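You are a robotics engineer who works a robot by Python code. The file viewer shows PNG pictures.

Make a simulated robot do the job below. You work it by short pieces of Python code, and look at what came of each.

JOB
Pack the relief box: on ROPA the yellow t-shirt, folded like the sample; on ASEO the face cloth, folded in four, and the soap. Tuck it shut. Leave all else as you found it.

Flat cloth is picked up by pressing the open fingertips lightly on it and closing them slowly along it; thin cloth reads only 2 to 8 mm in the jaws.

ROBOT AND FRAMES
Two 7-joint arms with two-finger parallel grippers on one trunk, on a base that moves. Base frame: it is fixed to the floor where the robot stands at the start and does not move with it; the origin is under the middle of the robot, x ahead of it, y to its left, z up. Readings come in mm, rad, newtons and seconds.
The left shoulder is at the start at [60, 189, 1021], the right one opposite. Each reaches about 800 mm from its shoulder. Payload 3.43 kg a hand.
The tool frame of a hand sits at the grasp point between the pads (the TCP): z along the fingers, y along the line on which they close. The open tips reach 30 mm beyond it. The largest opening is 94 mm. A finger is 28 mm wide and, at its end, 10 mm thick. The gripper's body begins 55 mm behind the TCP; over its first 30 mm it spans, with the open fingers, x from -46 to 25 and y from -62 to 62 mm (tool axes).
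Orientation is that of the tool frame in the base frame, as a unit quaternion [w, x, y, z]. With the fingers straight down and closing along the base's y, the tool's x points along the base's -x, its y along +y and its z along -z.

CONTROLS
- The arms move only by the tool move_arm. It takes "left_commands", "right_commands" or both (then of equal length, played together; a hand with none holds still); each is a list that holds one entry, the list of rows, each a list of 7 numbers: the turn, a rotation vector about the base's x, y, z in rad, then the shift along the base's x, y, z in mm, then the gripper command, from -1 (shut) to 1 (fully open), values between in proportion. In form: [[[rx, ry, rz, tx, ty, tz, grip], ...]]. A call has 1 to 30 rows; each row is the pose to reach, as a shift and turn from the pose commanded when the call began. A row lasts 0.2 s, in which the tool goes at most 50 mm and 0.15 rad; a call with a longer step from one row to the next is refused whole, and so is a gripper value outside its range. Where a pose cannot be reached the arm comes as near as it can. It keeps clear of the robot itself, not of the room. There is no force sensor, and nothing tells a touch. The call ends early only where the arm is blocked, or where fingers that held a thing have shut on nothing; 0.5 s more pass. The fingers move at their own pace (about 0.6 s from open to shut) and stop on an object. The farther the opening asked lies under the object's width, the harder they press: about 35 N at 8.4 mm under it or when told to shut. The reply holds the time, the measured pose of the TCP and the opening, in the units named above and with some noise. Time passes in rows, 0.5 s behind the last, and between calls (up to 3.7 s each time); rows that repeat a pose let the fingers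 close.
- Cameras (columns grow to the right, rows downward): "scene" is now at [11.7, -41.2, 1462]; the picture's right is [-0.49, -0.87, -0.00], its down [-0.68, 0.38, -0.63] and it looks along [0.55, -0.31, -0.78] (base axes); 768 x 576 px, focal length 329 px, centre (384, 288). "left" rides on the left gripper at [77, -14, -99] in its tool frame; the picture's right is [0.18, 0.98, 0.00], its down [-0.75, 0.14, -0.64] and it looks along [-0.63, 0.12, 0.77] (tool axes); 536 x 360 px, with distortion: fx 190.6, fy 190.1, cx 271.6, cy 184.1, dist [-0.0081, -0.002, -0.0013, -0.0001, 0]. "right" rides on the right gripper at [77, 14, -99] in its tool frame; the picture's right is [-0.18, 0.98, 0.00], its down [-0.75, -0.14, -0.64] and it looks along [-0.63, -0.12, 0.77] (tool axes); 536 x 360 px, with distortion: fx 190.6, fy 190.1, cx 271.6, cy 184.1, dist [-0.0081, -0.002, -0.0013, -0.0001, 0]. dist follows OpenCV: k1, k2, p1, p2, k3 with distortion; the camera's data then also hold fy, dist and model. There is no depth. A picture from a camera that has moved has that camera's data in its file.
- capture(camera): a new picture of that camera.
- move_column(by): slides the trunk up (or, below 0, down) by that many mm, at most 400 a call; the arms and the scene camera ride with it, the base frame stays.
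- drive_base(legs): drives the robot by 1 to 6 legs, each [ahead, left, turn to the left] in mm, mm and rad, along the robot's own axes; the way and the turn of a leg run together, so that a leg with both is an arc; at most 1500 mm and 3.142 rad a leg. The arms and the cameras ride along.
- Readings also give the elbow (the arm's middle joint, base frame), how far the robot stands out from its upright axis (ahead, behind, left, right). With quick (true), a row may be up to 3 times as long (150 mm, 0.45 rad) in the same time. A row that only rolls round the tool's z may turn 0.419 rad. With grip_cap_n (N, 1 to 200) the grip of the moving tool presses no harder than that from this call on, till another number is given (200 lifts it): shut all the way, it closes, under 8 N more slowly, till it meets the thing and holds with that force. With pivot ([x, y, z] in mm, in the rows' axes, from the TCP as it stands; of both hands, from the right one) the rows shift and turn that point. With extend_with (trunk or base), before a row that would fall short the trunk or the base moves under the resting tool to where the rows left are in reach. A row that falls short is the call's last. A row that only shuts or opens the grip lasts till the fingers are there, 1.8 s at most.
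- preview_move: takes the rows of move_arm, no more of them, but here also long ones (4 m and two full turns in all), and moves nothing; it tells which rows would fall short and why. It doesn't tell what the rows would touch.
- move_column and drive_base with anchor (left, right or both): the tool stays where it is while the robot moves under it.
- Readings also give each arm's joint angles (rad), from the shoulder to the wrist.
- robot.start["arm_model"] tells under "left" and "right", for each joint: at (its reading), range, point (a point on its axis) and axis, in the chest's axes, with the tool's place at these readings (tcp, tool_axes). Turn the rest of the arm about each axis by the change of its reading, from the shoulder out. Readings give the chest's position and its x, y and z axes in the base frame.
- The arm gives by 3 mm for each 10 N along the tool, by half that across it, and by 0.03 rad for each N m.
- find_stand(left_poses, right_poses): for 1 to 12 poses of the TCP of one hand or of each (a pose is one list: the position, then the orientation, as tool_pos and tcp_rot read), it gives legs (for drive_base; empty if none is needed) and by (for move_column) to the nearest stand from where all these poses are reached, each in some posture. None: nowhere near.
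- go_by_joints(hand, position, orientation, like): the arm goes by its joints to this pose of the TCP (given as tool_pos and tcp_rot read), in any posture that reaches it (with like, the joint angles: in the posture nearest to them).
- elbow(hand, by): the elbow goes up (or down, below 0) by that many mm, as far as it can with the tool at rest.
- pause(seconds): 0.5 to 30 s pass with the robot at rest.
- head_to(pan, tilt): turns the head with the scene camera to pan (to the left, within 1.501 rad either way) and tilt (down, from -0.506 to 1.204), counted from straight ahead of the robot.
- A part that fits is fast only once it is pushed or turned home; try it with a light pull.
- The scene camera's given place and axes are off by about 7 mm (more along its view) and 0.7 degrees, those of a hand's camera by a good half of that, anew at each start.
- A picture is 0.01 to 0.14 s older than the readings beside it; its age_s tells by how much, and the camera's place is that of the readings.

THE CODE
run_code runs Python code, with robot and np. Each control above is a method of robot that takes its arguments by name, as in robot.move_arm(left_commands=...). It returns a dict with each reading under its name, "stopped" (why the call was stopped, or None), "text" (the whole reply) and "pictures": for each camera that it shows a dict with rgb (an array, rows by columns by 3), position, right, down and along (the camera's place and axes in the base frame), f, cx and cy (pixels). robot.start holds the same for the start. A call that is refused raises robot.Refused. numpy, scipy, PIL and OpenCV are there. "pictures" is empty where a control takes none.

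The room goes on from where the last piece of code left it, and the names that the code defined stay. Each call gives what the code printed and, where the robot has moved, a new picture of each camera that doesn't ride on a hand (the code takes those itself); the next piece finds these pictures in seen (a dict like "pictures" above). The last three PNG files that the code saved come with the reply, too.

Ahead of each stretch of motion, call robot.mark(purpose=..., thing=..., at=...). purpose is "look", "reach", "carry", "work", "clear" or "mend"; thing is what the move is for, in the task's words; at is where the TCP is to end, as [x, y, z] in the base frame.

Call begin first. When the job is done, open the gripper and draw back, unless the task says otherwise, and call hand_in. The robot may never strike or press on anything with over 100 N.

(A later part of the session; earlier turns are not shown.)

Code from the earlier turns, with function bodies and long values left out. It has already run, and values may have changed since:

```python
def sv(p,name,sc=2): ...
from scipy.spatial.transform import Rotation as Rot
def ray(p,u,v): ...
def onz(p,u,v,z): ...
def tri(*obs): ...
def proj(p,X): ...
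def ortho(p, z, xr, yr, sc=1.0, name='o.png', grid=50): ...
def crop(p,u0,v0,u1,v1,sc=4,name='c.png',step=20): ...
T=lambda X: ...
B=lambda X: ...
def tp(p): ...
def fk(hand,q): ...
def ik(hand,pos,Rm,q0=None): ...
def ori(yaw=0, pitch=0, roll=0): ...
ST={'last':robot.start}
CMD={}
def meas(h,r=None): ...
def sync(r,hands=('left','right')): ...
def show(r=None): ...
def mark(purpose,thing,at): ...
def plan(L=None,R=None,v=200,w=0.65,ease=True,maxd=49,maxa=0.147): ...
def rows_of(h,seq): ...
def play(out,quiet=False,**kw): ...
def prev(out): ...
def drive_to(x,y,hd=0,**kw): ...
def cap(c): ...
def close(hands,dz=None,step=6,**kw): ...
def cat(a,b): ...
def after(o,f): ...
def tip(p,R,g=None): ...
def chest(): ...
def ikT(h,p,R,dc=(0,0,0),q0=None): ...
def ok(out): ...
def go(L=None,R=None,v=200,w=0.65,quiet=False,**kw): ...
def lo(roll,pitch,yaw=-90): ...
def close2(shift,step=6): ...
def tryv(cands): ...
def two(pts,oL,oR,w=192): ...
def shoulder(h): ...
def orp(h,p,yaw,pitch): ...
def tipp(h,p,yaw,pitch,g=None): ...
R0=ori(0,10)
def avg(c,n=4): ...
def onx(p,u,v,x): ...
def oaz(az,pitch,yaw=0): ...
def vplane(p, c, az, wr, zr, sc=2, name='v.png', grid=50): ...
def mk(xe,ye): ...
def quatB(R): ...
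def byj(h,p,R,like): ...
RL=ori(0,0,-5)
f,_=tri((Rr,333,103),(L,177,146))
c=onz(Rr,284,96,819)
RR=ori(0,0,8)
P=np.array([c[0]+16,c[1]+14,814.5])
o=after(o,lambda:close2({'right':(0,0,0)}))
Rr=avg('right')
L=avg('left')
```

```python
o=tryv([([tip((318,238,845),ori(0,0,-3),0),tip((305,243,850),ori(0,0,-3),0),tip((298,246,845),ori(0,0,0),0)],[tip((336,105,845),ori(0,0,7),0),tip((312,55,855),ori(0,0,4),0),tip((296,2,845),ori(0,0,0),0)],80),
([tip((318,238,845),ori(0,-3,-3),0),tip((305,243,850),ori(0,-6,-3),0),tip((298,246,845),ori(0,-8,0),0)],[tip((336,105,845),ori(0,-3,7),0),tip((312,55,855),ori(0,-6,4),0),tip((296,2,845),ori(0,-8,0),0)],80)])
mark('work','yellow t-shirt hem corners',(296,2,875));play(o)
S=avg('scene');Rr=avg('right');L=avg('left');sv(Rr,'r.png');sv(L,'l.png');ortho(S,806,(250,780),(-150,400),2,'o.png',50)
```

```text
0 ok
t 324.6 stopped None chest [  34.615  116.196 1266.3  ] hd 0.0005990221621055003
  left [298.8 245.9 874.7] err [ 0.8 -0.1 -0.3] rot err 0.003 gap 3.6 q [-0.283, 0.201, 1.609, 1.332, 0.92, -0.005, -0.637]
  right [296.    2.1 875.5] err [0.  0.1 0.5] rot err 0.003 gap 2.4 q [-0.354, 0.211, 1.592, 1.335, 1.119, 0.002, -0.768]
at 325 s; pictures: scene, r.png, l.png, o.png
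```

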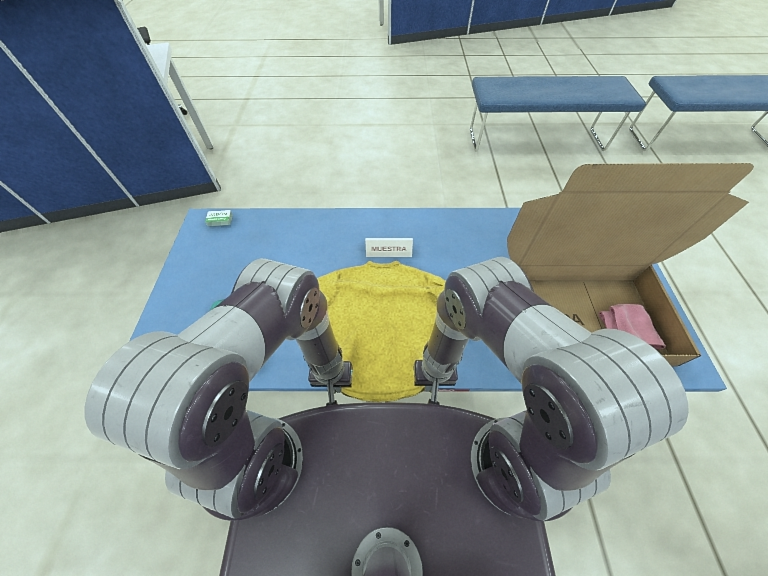

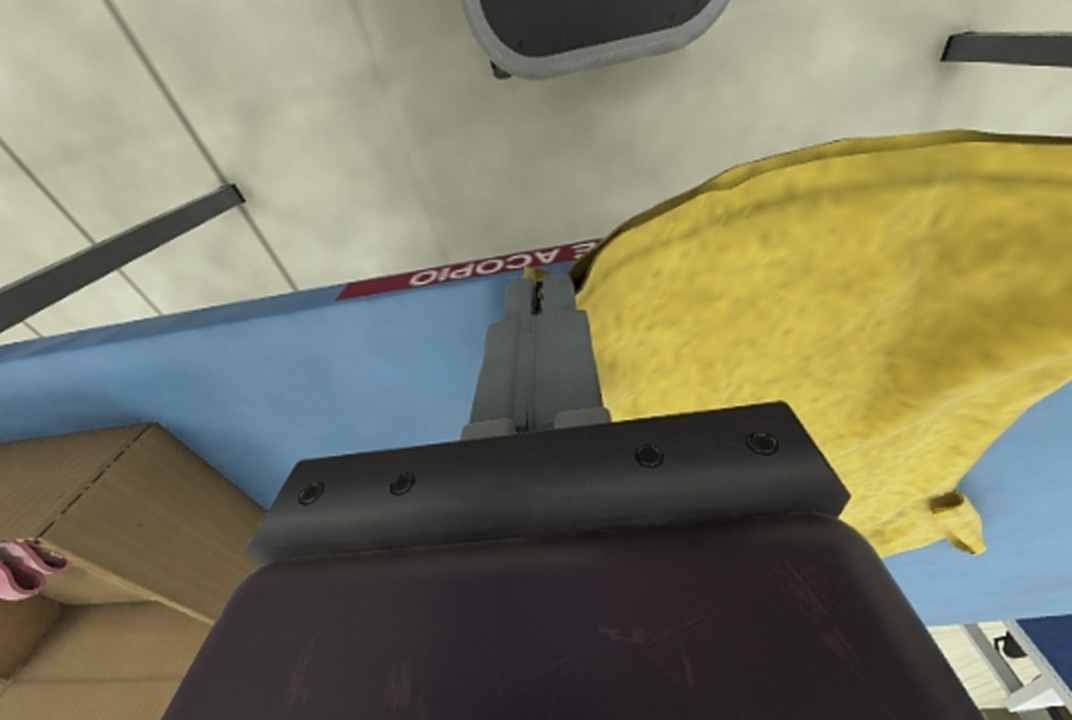

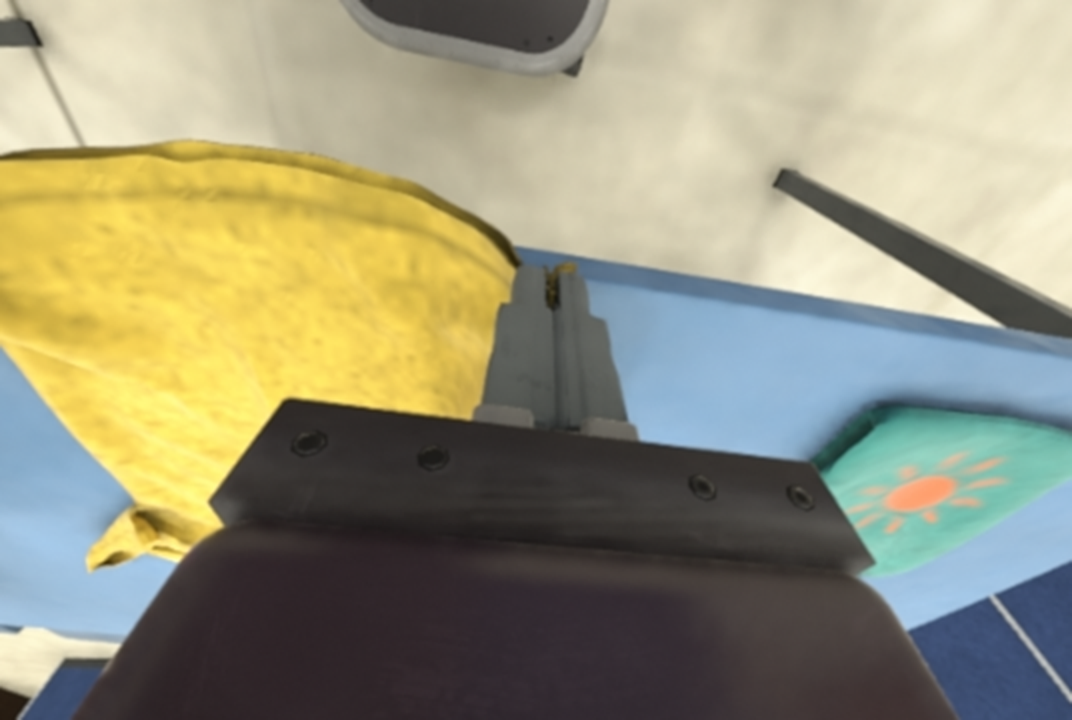

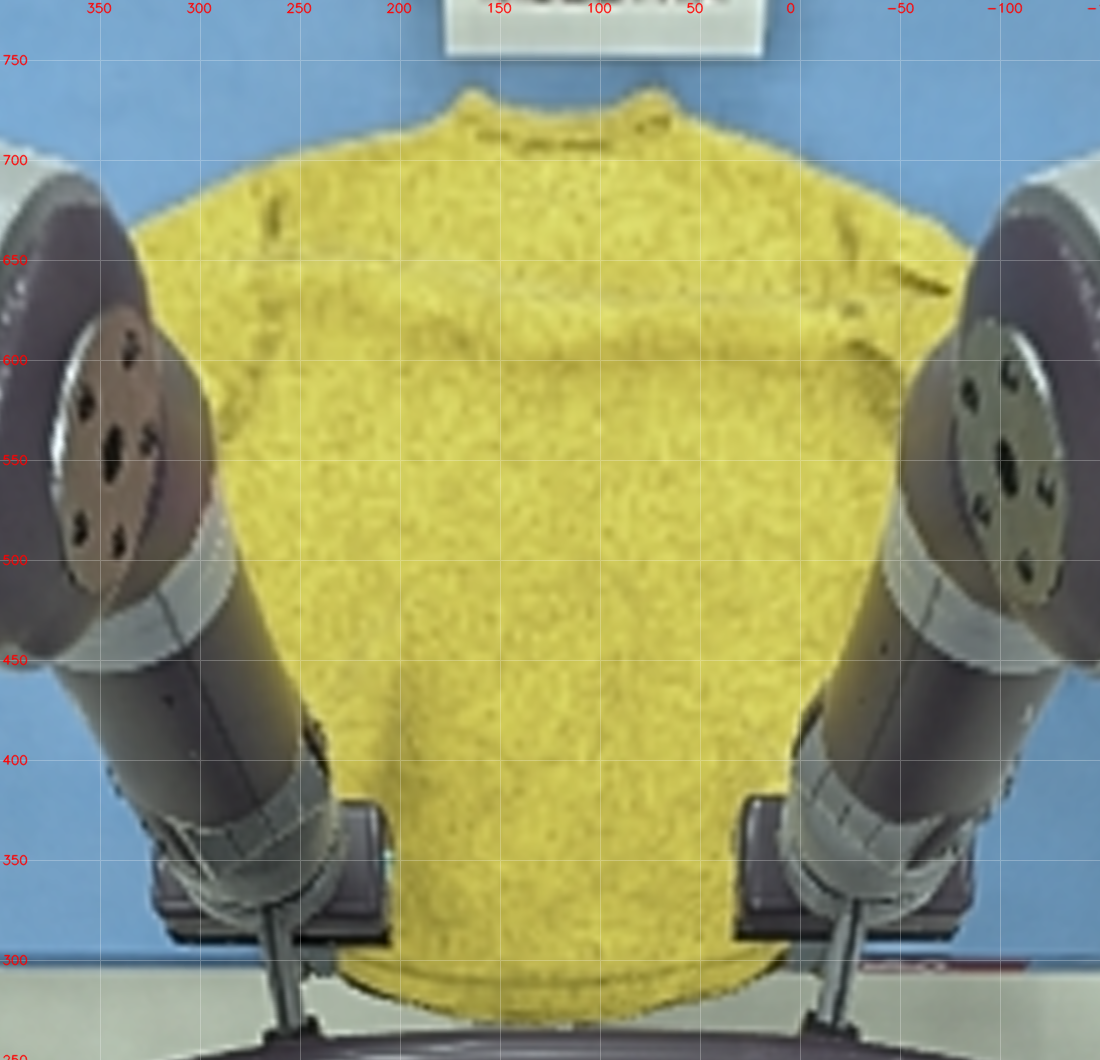

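```python
o=tryv([([tip((290,260,825),ori(0,0,6),0)],[tip((286,-36,825),ori(0,0,-6),0)],50),
([tip((290,260,825),ori(0,-4,6),0)],[tip((286,-36,825),ori(0,-4,-6),0)],50),
([tip((290,260,825),ori(0,-4,0),0)],[tip((286,-36,825),ori(0,-4,0),0)],50)])
mark('work','yellow t-shirt hem corners',(286,-33,855));play(o)
S=avg('scene');Rr=avg('right');L=avg('left');sv(Rr,'r.png');sv(L,'l.png');ortho(S,806,(250,780),(-150,400),2,'o.png',50)
```

```text
0 ok
t 326.3 stopped None chest [  34.334  115.847 1266.3  ] hd 0.0005990221621055003
  left [290.  256.8 854.1] err [-0.  -0.1 -0.7] rot err 0.003 gap 3.6 q [-0.337, 0.38, 1.51, 1.351, 0.963, -0.119, -0.618]
  right [285.9 -31.9 855.2] err [-0.1  1.   0.4] rot err 0.005 gap 2.4 q [-0.318, 0.333, 1.569, 1.323, 1.096, -0.113, -0.78]
at 327 s; pictures: scene, r.png, l.png, o.png
```

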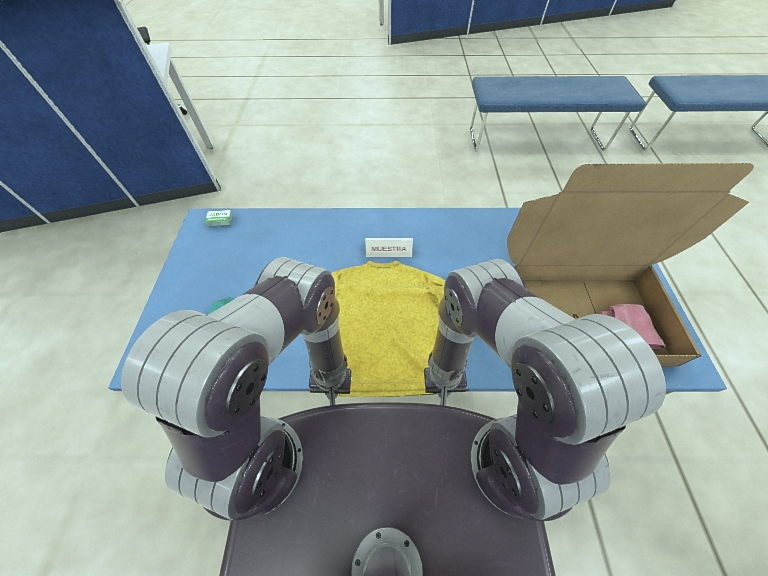

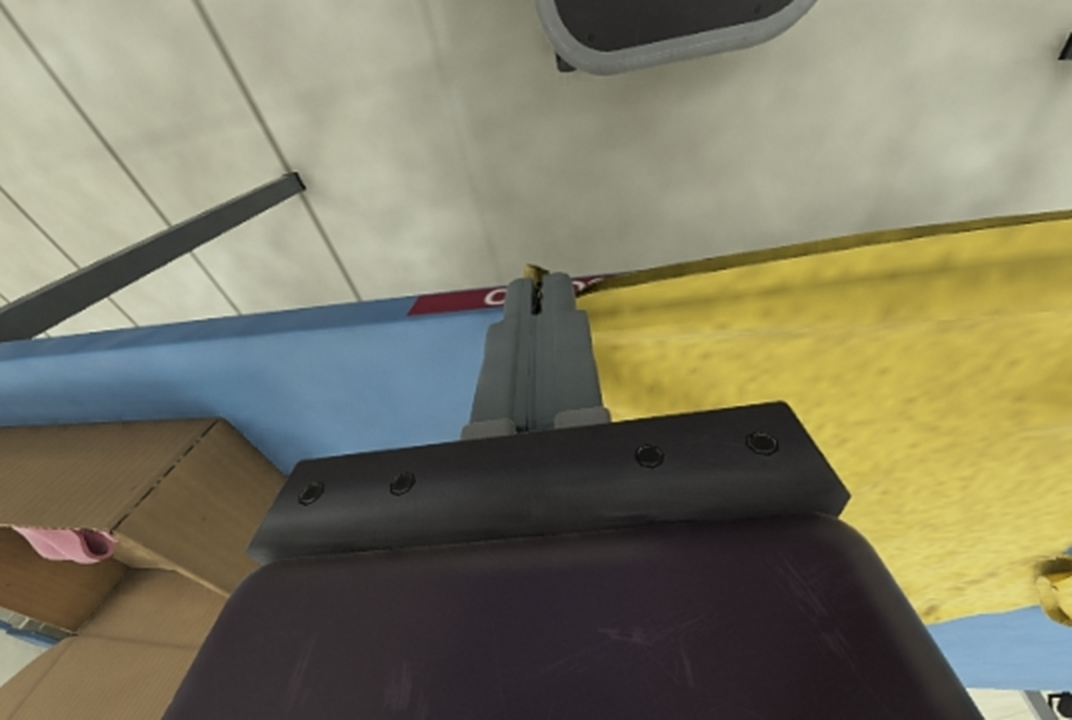

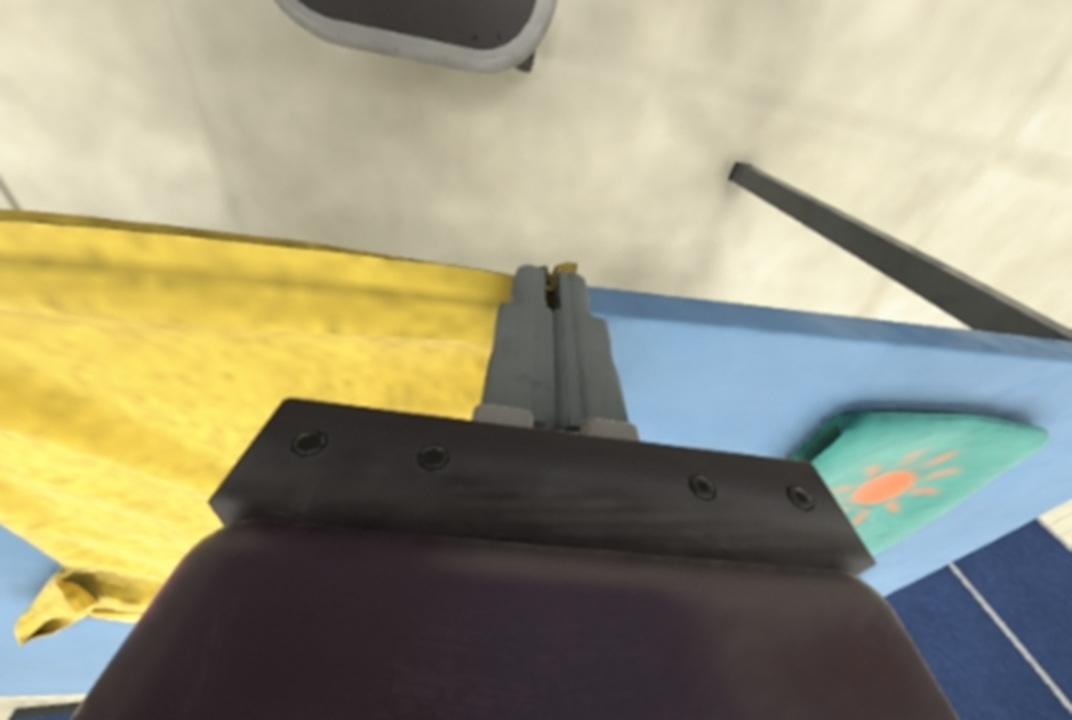

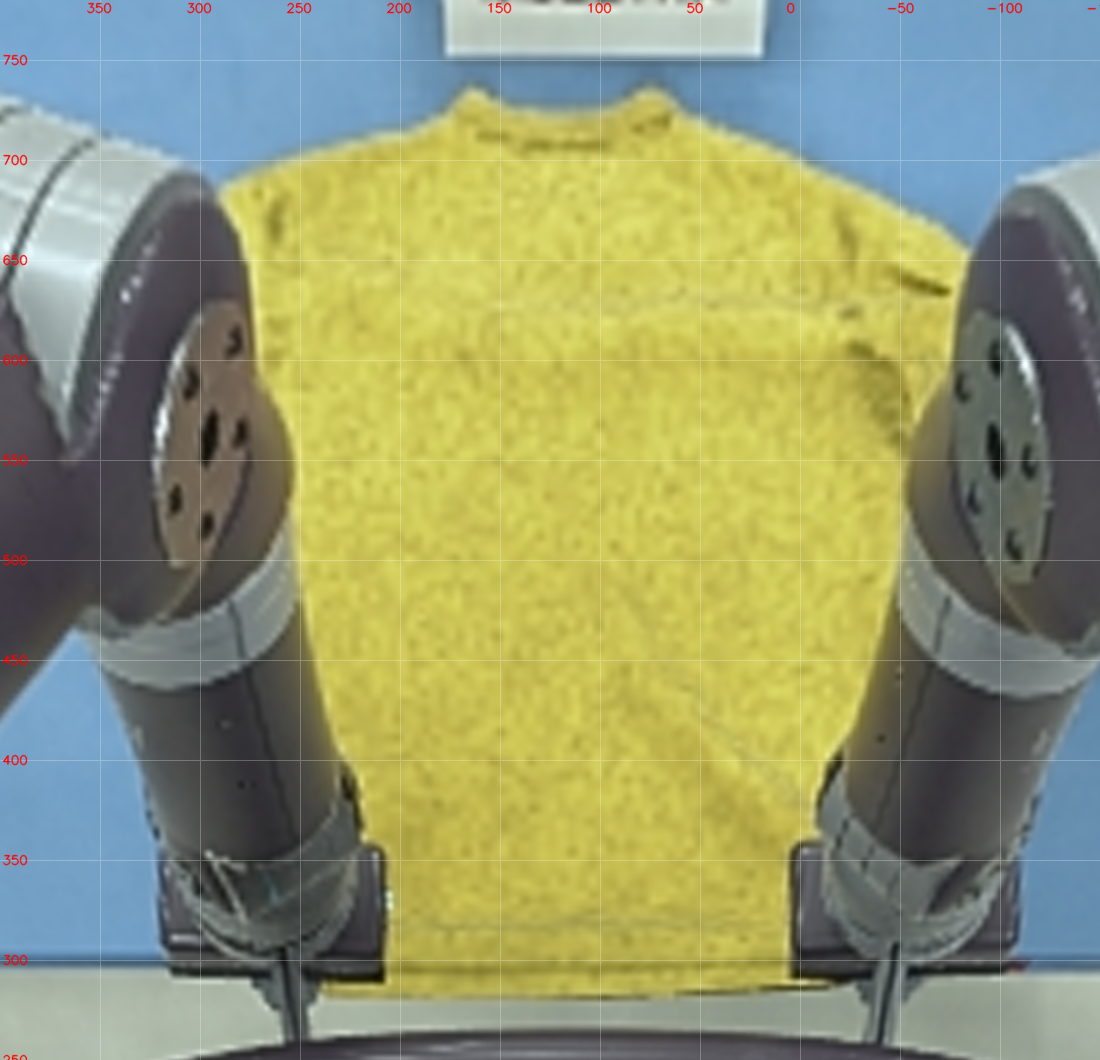

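```python
RL=ori(0,0,12)
Lk=[tip((290,260,816),RL,0),tip((290,261,816),RL,16),tip((290,300,819),RL,20),tip((310,305,880),ori(0,3,6),35),((430,250,980),ori(0,10,0),40),((570,130,1000),orp('left',(570,130),0,15),40)]
Rk=[tip((286,-37,817),ori(0,0,-6),0)]*6
o=tryv([(Lk,Rk,[50,4,70,140,200,200])])
mark('clear','yellow t-shirt hem corner',(570,130,1000));play(o)
S=avg('scene');Rr=avg('right');L=avg('left');sv(L,'l.png');ortho(S,806,(250,780),(-150,400),2,'o.png',50)
ortho(L,806,(450,780),(-170,400),2,'ol.png',50)
```

```text
0 preview (16 rows): left hand would fall short: row 14, 15, 16 (row 14: joint 5 at its end (1 is at the shoulder); short by 38.0 mm and 0.017 rad; another posture of the arm reaches the last pose; with extend_with the robot looks for a place from which the rows
Traceback (most recent call last):
  File "code125", line 5, in <module>
    mark('clear','yellow t-shirt hem corner',(570,130,1000));play(o)
                                                             ~~~~^^^
  File "code7", line 48, in play
    N=len(next(iter(out.values())));nc=int(np.ceil(N/30));ch=int(np.ceil(N/nc))
                    ^^^^^^^^^^
AttributeError: 'NoneType' object has no attribute 'values'
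at 327 s; pictures: scene
```

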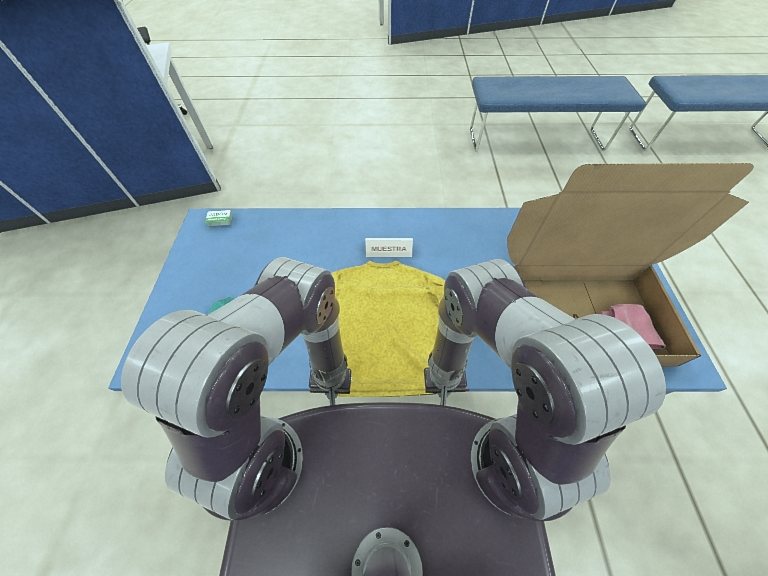

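```python
Lk=[tip((290,260,816),RL,0),tip((290,261,816),RL,16),tip((290,300,819),RL,20),tip((305,305,880),ori(0,0,0),35),((430,260,980),ori(0,0,0),40),((570,150,1000),orp('left',(570,150),0,8),40)]
o=tryv([(Lk,Rk,[50,4,70,140,200,200])])
mark('clear','yellow t-shirt hem corner',(570,150,1000));play(o)
S=avg('scene');Rr=avg('right');L=avg('left');sv(L,'l.png');ortho(S,806,(250,780),(-150,400),2,'o.png',50)
ortho(L,806,(450,780),(-170,400),2,'ol.png',50)
```

```text
0 ok
t 331.1 stopped None chest [  35.94   115.702 1266.5  ] hd 0.0005990221621055003
  left [570.5 149.7 999.5] err [ 0.5 -0.3 -0.5] rot err 0.007 gap 38.4 q [-0.312, 1.194, -0.358, 1.696, 0.002, 0.475, 0.312]
  right [286.6 -33.7 846.9] err [0.6 0.1 0.1] rot err 0.005 gap 2.2 q [-0.311, 0.361, 1.59, 1.278, 1.084, -0.115, -0.771]
at 331 s; pictures: scene, l.png, o.png, ol.png
```

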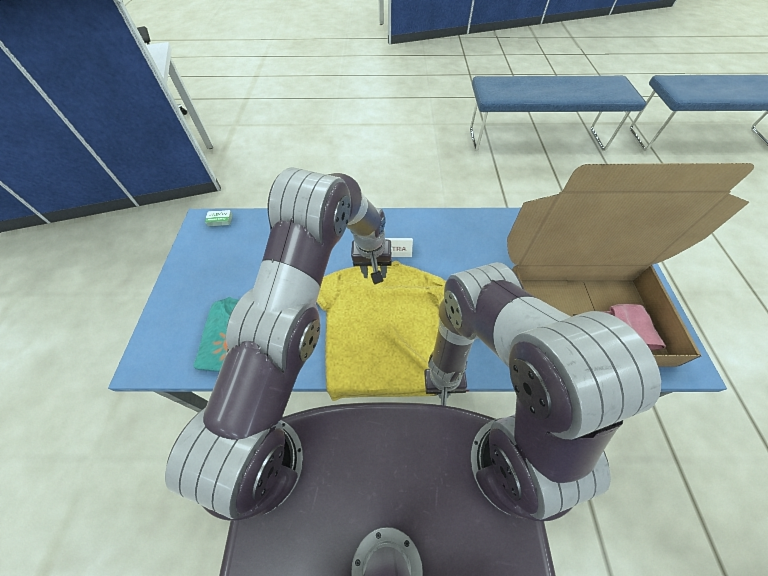

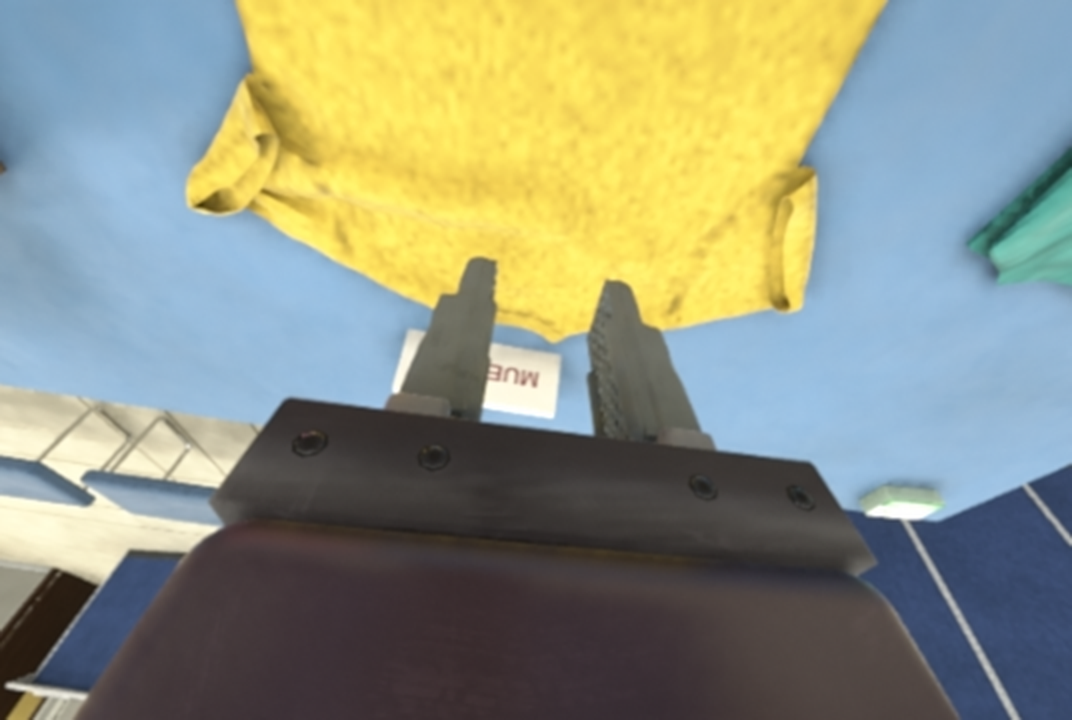

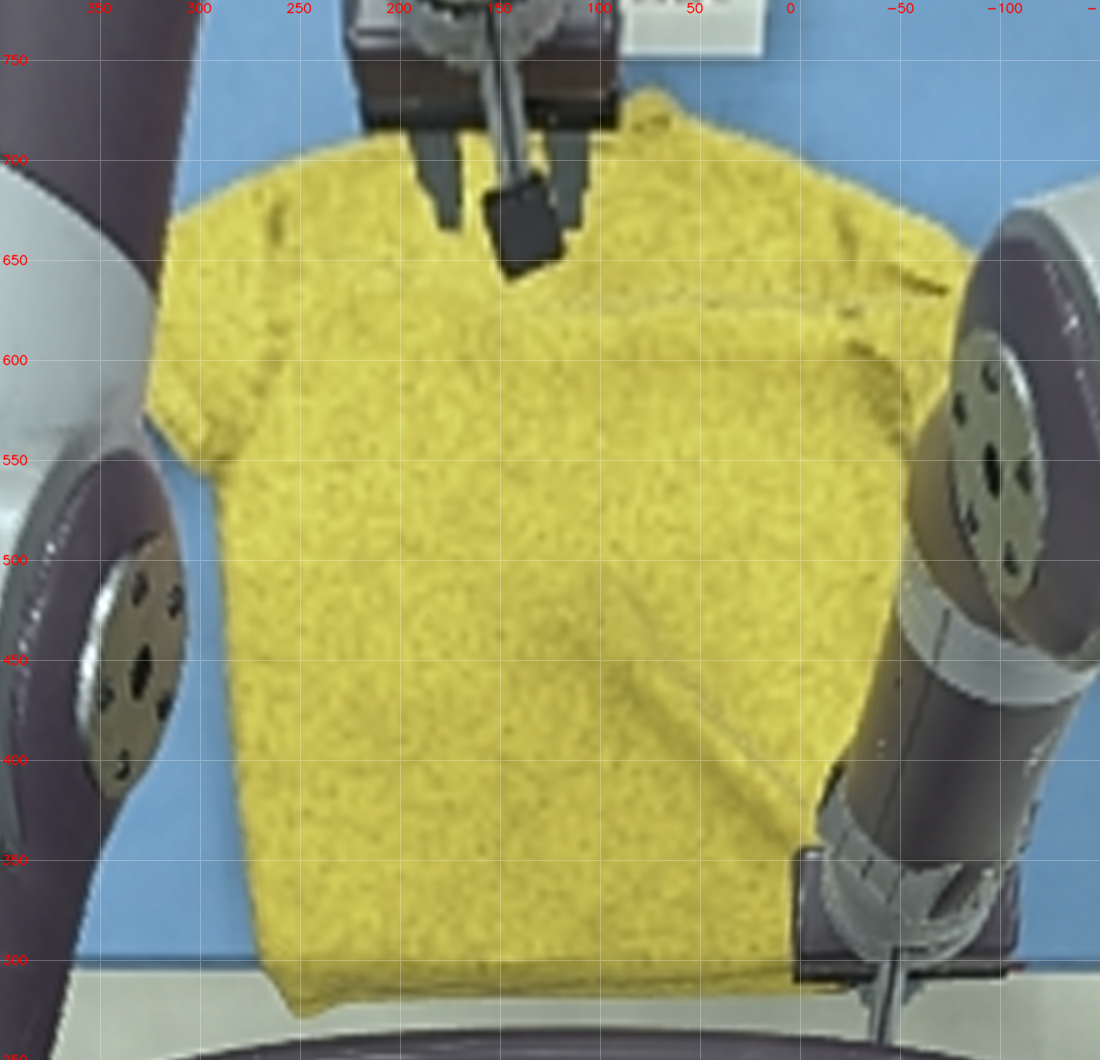

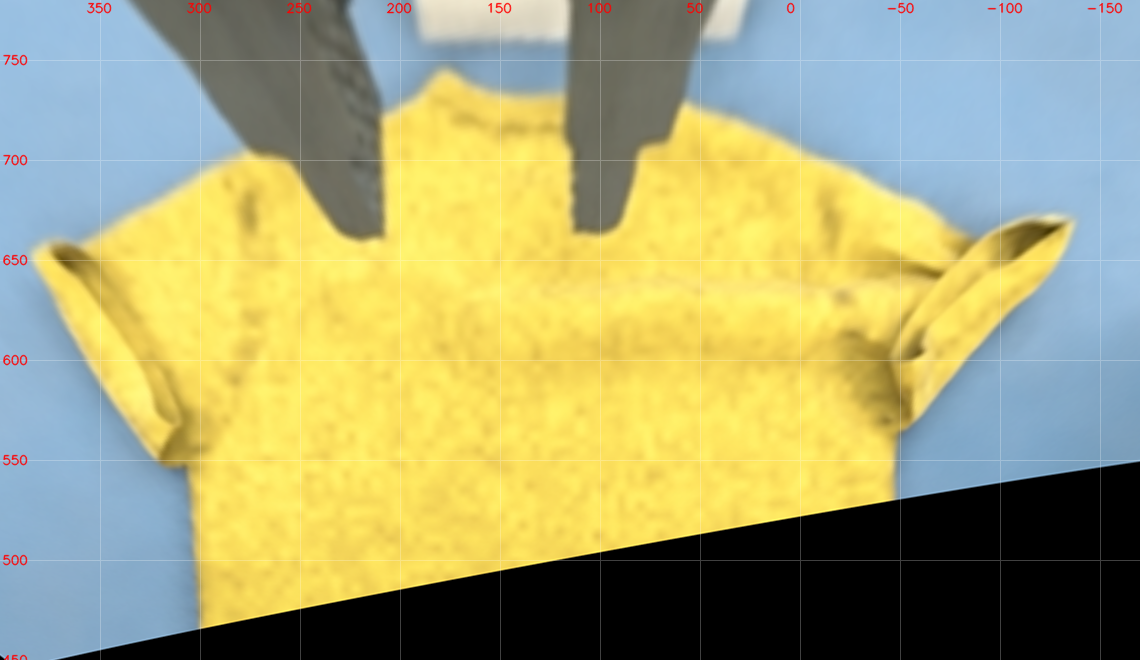

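```python
L1=L
o=tryv([([tipp('left',(632,-80,890),-42,20,50)],None,190),([tipp('left',(632,-80,890),-42,26,50)],None,190)])
mark('reach','yellow t-shirt sleeve',(625,-75,860));play(o)
L=avg('left');crop(L,150,0,400,220,4,'l.png',10);crop(L1,80,20,170,120,9,'l1.png',10)
```

```text
0 preview (7 rows): left hand would fall short: row 7 (row 7: the arm is stretched; short by 10.0 mm and 0.035 rad; the last pose is in reach with the trunk moved by -50.0 mm; with extend_with the robot looks for a place from which the rows are in reach)
1 ok
t 333.8 stopped None chest [  35.889  114.997 1266.3  ] hd 0.0005990221621055003
  left [622.  -71.9 916.1] err [ 0.7  0.4 -0.9] rot err 0.004 gap 50.4 q [-0.62, 1.735, -0.34, 0.81, -0.005, 0.485, -0.108]
  right [286.6 -34.2 846.7] err [ 0.6 -0.3 -0.1] rot err 0.003 gap 2.2 q [-0.311, 0.363, 1.588, 1.278, 1.084, -0.117, -0.771]
at 334 s; pictures: scene, l.png, l1.png
```

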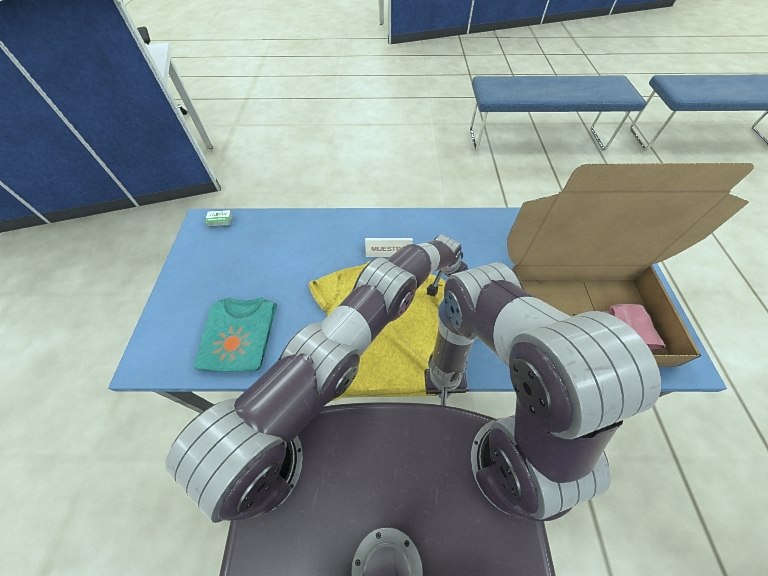

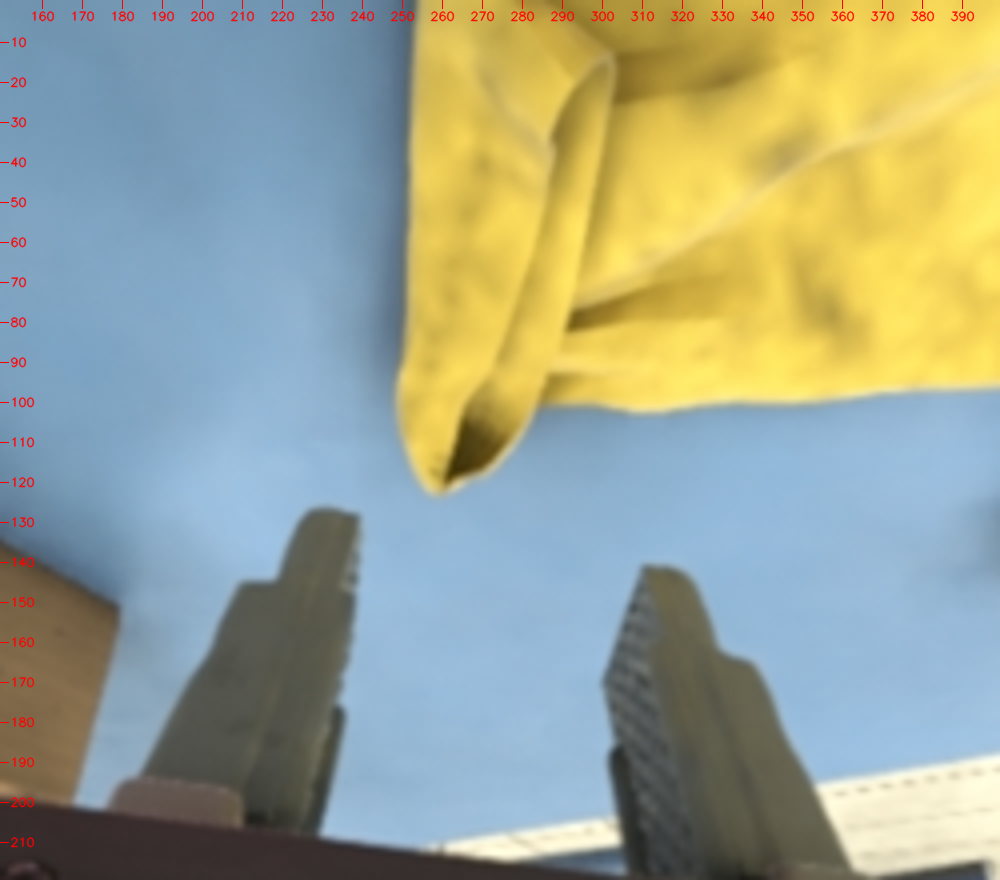

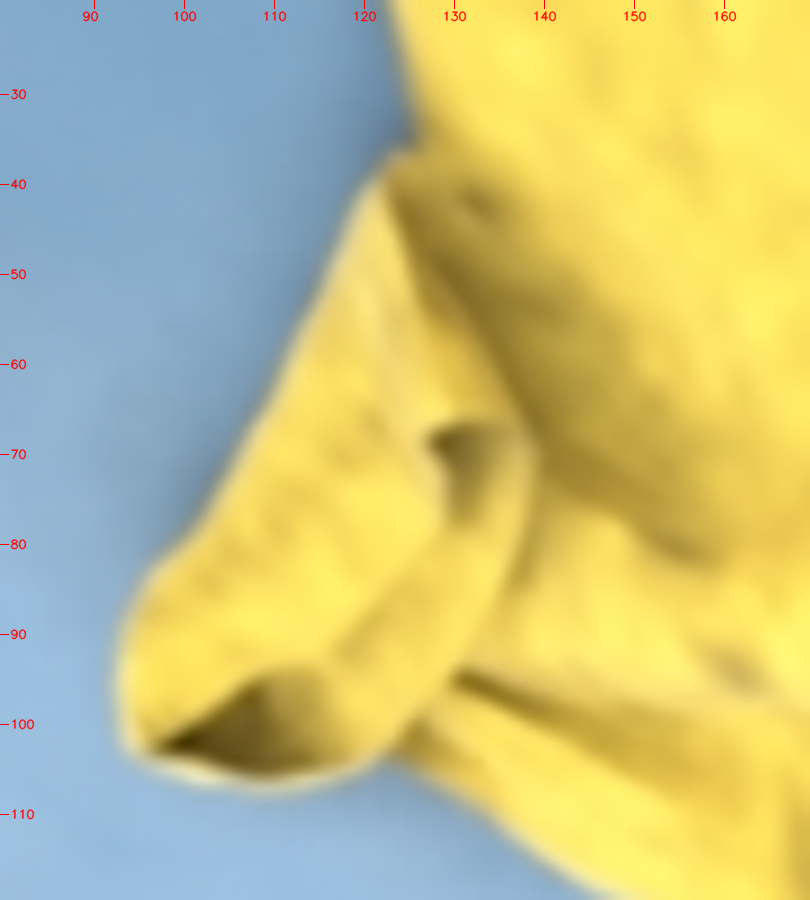

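```python
for k,(a,b) in {'top':((260,121),(95.5,103)),'low':((301,14),(138,68)),'kink':((287,36),(127,69)),'lip':((268,98),(110,94))}.items():
    p,e=tri((L,*a),(L1,*b));print(k,np.round(p),np.round(e,1))
for uv,z in [((251,60),812),((295,60),822),((283,60),835),((288,92),822)]: print(uv,np.round(onz(L,*uv,z)))
ortho(L,825,(540,700),(-170,10),5,'ol.png',20)
```

```text
top [ 651. -107.  832.] [0.7 0.7]
low [592. -34. 823.] [0.9 0.9]
kink [596. -47. 827.] [0.2 0.2]
lip [639. -91. 819.] [0.5 0.5]
(251, 60) [604. -85. 812.]
(295, 60) [617. -51. 822.]
(283, 60) [605. -55. 835.]
(288, 92) [641. -69. 822.]
at 334 s; pictures: ol.png
```

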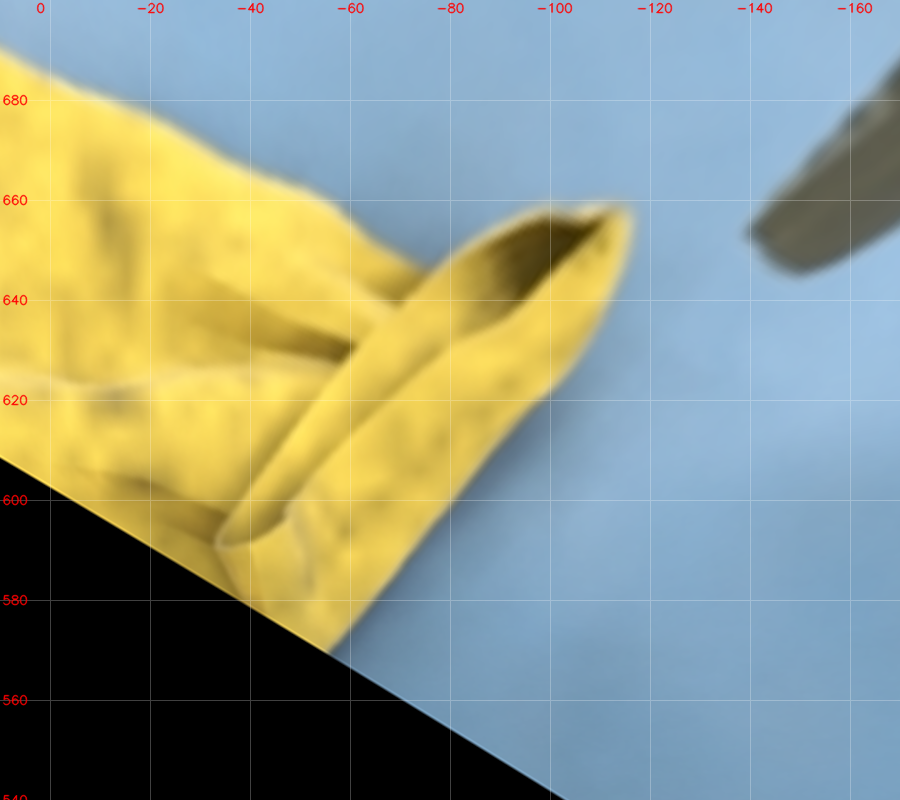

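```python
def mkp(pit):
    return ([tipp('left',(620,-76,845),-50,pit,52),tipp('left',(620,-76,814),-50,pit,52)],None,[100,60])
o=tryv([mkp(28),mkp(32),mkp(36),mkp(40)])
o=after(o,lambda:close2({'left':(0,0,0)}));ok(o)
play(o)
L=avg('left');crop(L,150,0,400,220,4,'l.png',10)
```

```text
0 ok
!! time: 336.1
left_tool_pos: [611.5, 63.5, 844.1]
left_tcp_rot: [0.24, 0.312, 0.919, -0.021]
left_finger_gap: 46.3
left_joint angles: [-0.623, 1.937, -0.286, 0.572, 0.0, 0.431, -0.243]
left_elbow: [305.1, 196.1, 1163.1]
right_tool_pos: [286.7, 27.5, 846.9]
right_tcp_rot: [0.005, -0.108, 0.993, -0.053]
right_finger_gap: 2.2
right_joint angles: [-0.311, 0.358, 1.593, 1.276, 1.084, -0.115, -0.77]
right_elbow: [271.1, 43.9, 1324.1]
left joints allow a turn about the tool's z of: [2.793, -3.142]
trunk travel left (down, up): [-839.0, 151.0]
robot x, y, heading: [4.6, 120.4, 0.215]
stands out: [620.0, 260.0, 280.0, 270.0]
chest position: [10.5, 119.9, 1266.2]
chest axes: [[0.9774, 0.2114, -0.0017], [-0.2114, 0.9774, 0.0008], [0.0018, -0.0004, 1.0]]
head pan, tilt: [-0.002, 0.998]
stopped in row 6 (right hand): the arm was blocked; the commanded pose is now the measured one
t 336.1 stopped stopped in row 6 (right hand): the arm was blocked; the commanded pose is now the measured one chest [  35.77   114.921 1266.2  ] hd 0.0005990221621055003
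  left [611.  -68.1 844.1] err [ 2.4 -0.3  3.6] rot err 0.004 gap 46.3 q [-0.623, 1.937, -0.286, 0.572, 0.0, 0.431, -0.243]
  right [286.  -34.1 846.9] err [-0.  -0.3  0.1] rot err 0.003 gap 2.2 q [-0.311, 0.358, 1.593, 1.276, 1.084, -0.115, -0.77]
Traceback (most recent call last):
  File "code129", line 5, in <module>
    play(o)
    ~~~~^^^
  File "code7", line 54, in play
    print('!!',r['text']);show(r);sync(r,list(out));raise RuntimeError('stopped')
                                                    ^^^^^^^^^^^^^^^^^^^^^^^^^^^^^
RuntimeError: stopped
at 336 s; pictures: scene
```

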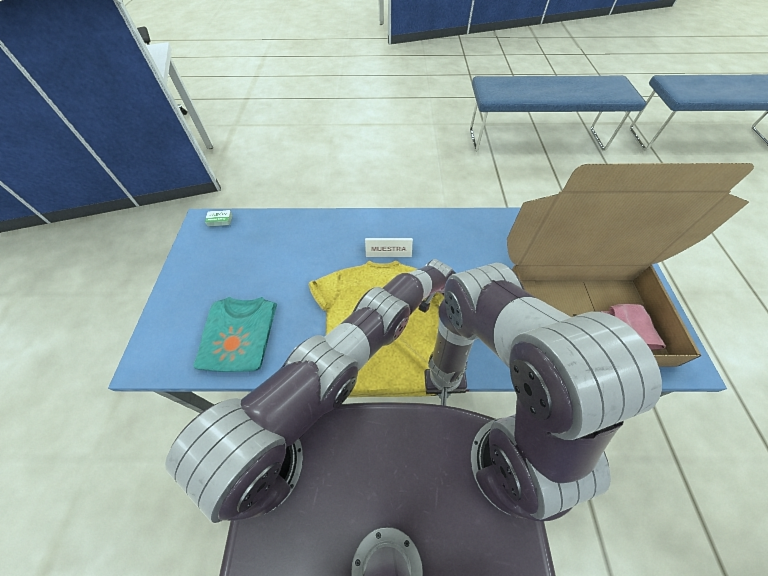

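```python
def links(h,q=None):
    c,Rc=chest();q=np.array(ST['last'][h+'_joint angles']) if q is None else q
    p,R,pts=fk(h,q);return np.vstack([pts,p])@Rc.T+c
def armdist(a,b):
    best=(1e9,)
    for i in range(len(a)-1):
        for j in range(len(b)-1):
            A=a[i]+np.linspace(0,1,20)[:,None]*(a[i+1]-a[i]);Bq=b[j]+np.linspace(0,1,20)[:,None]*(b[j+1]-b[j])
            d=np.linalg.norm(A[:,None]-Bq[None],axis=2).min()
            if d<best[0]: best=(round(d),i,j)
    return best
a=links('left');b=links('right');print(np.round(a));print(np.round(b));print(armdist(a,b))
S=avg('scene');crop(S,330,230,530,420,5,'c.png',20);L=avg('left');sv(L,'l.png');Rr=avg('right');sv(Rr,'r.png')
```

```text
[[  95.  305. 1167.]
 [  95.  305. 1267.]
 [ 216.  218. 1210.]
 [ 342.  127. 1162.]
 [ 414.   75. 1137.]
 [ 533.  -11. 1025.]
 [ 560.  -30.  963.]
 [ 611.  -67.  844.]]
[[  95.  -73. 1167.]
 [  95.  -73. 1267.]
 [ 148.  -56. 1415.]
 [ 276.  -15. 1324.]
 [ 302.   -7. 1235.]
 [ 287.  -12. 1052.]
 [ 287.  -19.  982.]
 [ 287.  -34.  848.]]
(138, 3, 4)
at 336 s; pictures: c.png, l.png, r.png
```

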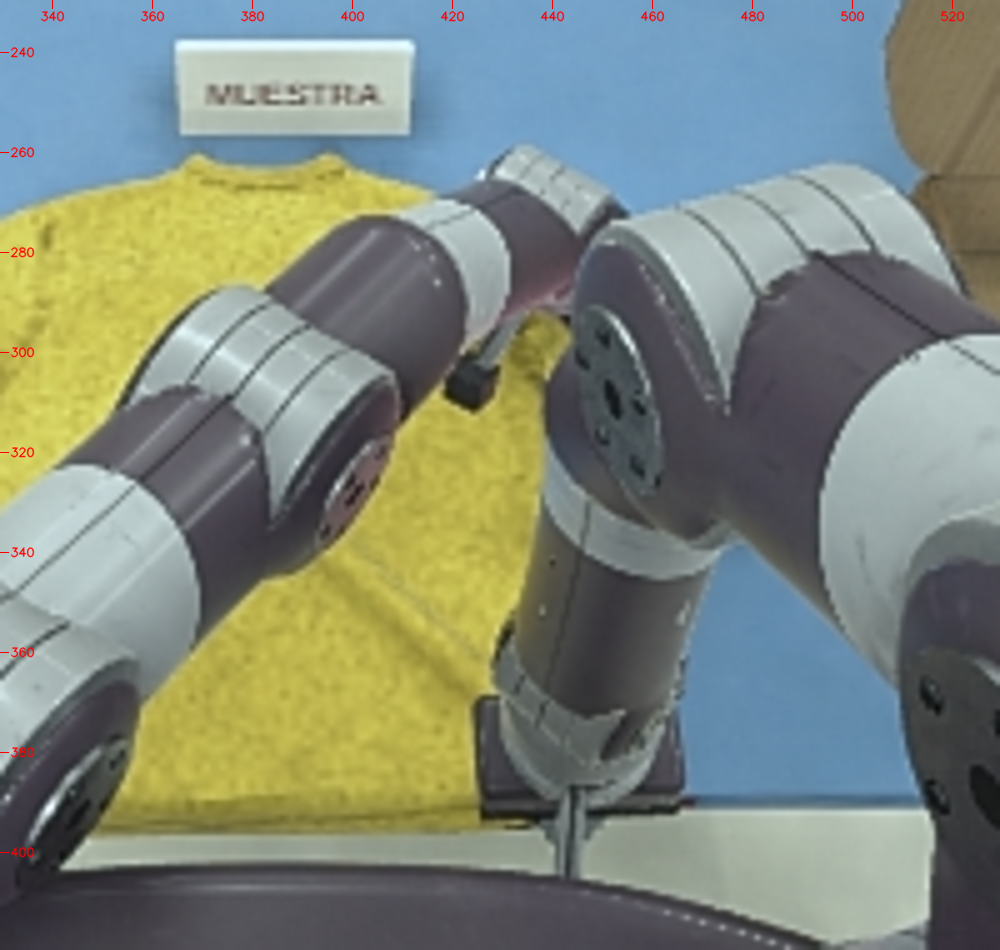

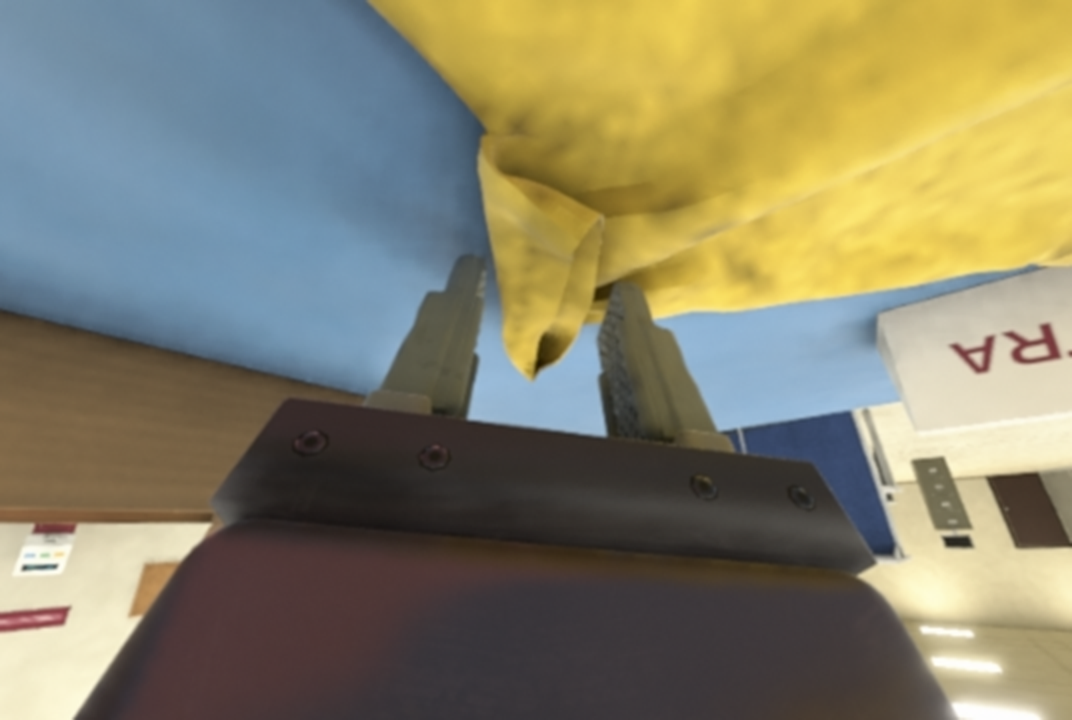

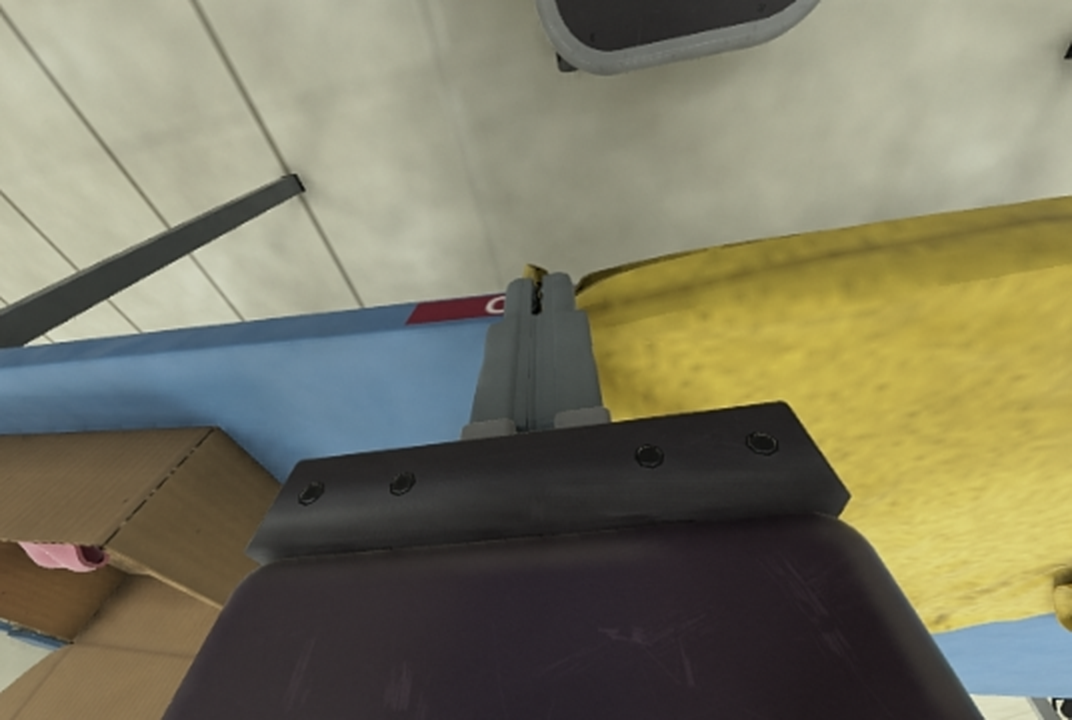

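```python
CMD['left'][2]=46
play(ok(close(['left'])))
p0,R0=CMD['left'][:2];t0=p0+30*R0[:,2];print(np.round(t0))
def fold_r():
    Lk=[];Rk=[]
    # angle along the arc, left leads a little
    for aL,aR in [(25,8),(55,40),(90,82),(125,122),(155,155),(180,180)]:
        s=aL/180;a=np.radians(aL)
        y=37-113*np.cos(a);z=818+92*np.sin(a)+6*s;x=t0[0]+(594-t0[0])*min(1,s*1.6)
        yaw=-50+72*min(1,s*1.15)
        R=orp('left',(x,y),yaw,28-18*min(1,s*1.6))
        R=Rot.from_euler('x',-20*max(0,(s-0.4)/0.6),degrees=True).as_matrix()@R
        Lk.append(tip((x,y,z),R,0))
        s=aR/180;a=np.radians(aR)
        Rk.append(tip((286,22-59*np.cos(a),817+45*np.sin(a)+4*s),ori(0,0,-6-8*s),0))
    return Lk,Rk
Lk,Rk=fold_r();o=plan(Lk,Rk,130);prev(o)
ql=np.array(ST['last']['left_joint angles']);qr=np.array(ST['last']['right_joint angles'])
for (pl,Rl,_),(pr,Rr_,_) in zip(o['left'],o['right']):
    ql=ikT('left',pl,Rl,q0=ql)[0];qr=ikT('right',pr,Rr_,q0=qr)[0];print(armdist(links('left',ql),links('right',qr)),end=' ')
L=avg('left');crop(L,150,0,400,220,4,'l.png',10)
```

```text
!! time: 337.5
left_tool_pos: [612.6, 62.2, 846.8]
left_tcp_rot: [0.24, 0.312, 0.919, -0.021]
left_finger_gap: 34.3
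left_joint angles: [-0.625, 1.937, -0.286, 0.56, 0.0, 0.443, -0.241]
left_elbow: [305.1, 196.1, 1163.1]
right_tool_pos: [286.4, 27.5, 847.0]
right_tcp_rot: [0.005, -0.107, 0.993, -0.052]
right_finger_gap: 2.2
right_joint angles: [-0.311, 0.354, 1.599, 1.276, 1.082, -0.115, -0.77]
right_elbow: [271.0, 43.1, 1323.9]
left joints allow a turn about the tool's z of: [2.793, -3.142]
trunk travel left (down, up): [-839.0, 151.0]
robot x, y, heading: [4.6, 120.4, 0.215]
stands out: [610.0, 260.0, 280.0, 270.0]
chest position: [10.5, 120.0, 1266.2]
chest axes: [[0.9774, 0.2114, -0.0017], [-0.2114, 0.9774, 0.0008], [0.0019, -0.0004, 1.0]]
head pan, tilt: [-0.002, 0.998]
stopped in row 2 (right hand): the arm was blocked; the commanded pose is now the measured one
t 337.5 stopped stopped in row 2 (right hand): the arm was blocked; the commanded pose is now the measured one chest [  35.791  115.018 1266.2  ] hd 0.0005990221621055003
  left [611.8 -69.6 846.8] err [ 0.8 -1.5  2.7] rot err 0.000 gap 34.3 q [-0.625, 1.937, -0.286, 0.56, 0.0, 0.443, -0.241]
  right [285.7 -34.1 847. ] err [-0.3 -0.2  0.2] rot err 0.001 gap 2.2 q [-0.311, 0.354, 1.599, 1.276, 1.082, -0.115, -0.77]
Traceback (most recent call last):
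  File "code131", line 2, in <module>
    play(ok(close(['left'])))
    ~~~~^^^^^^^^^^^^^^^^^^^^^
  File "code7", line 54, in play
    print('!!',r['text']);show(r);sync(r,list(out));raise RuntimeError('stopped')
                                                    ^^^^^^^^^^^^^^^^^^^^^^^^^^^^^
RuntimeError: stopped
at 338 s; pictures: scene
```

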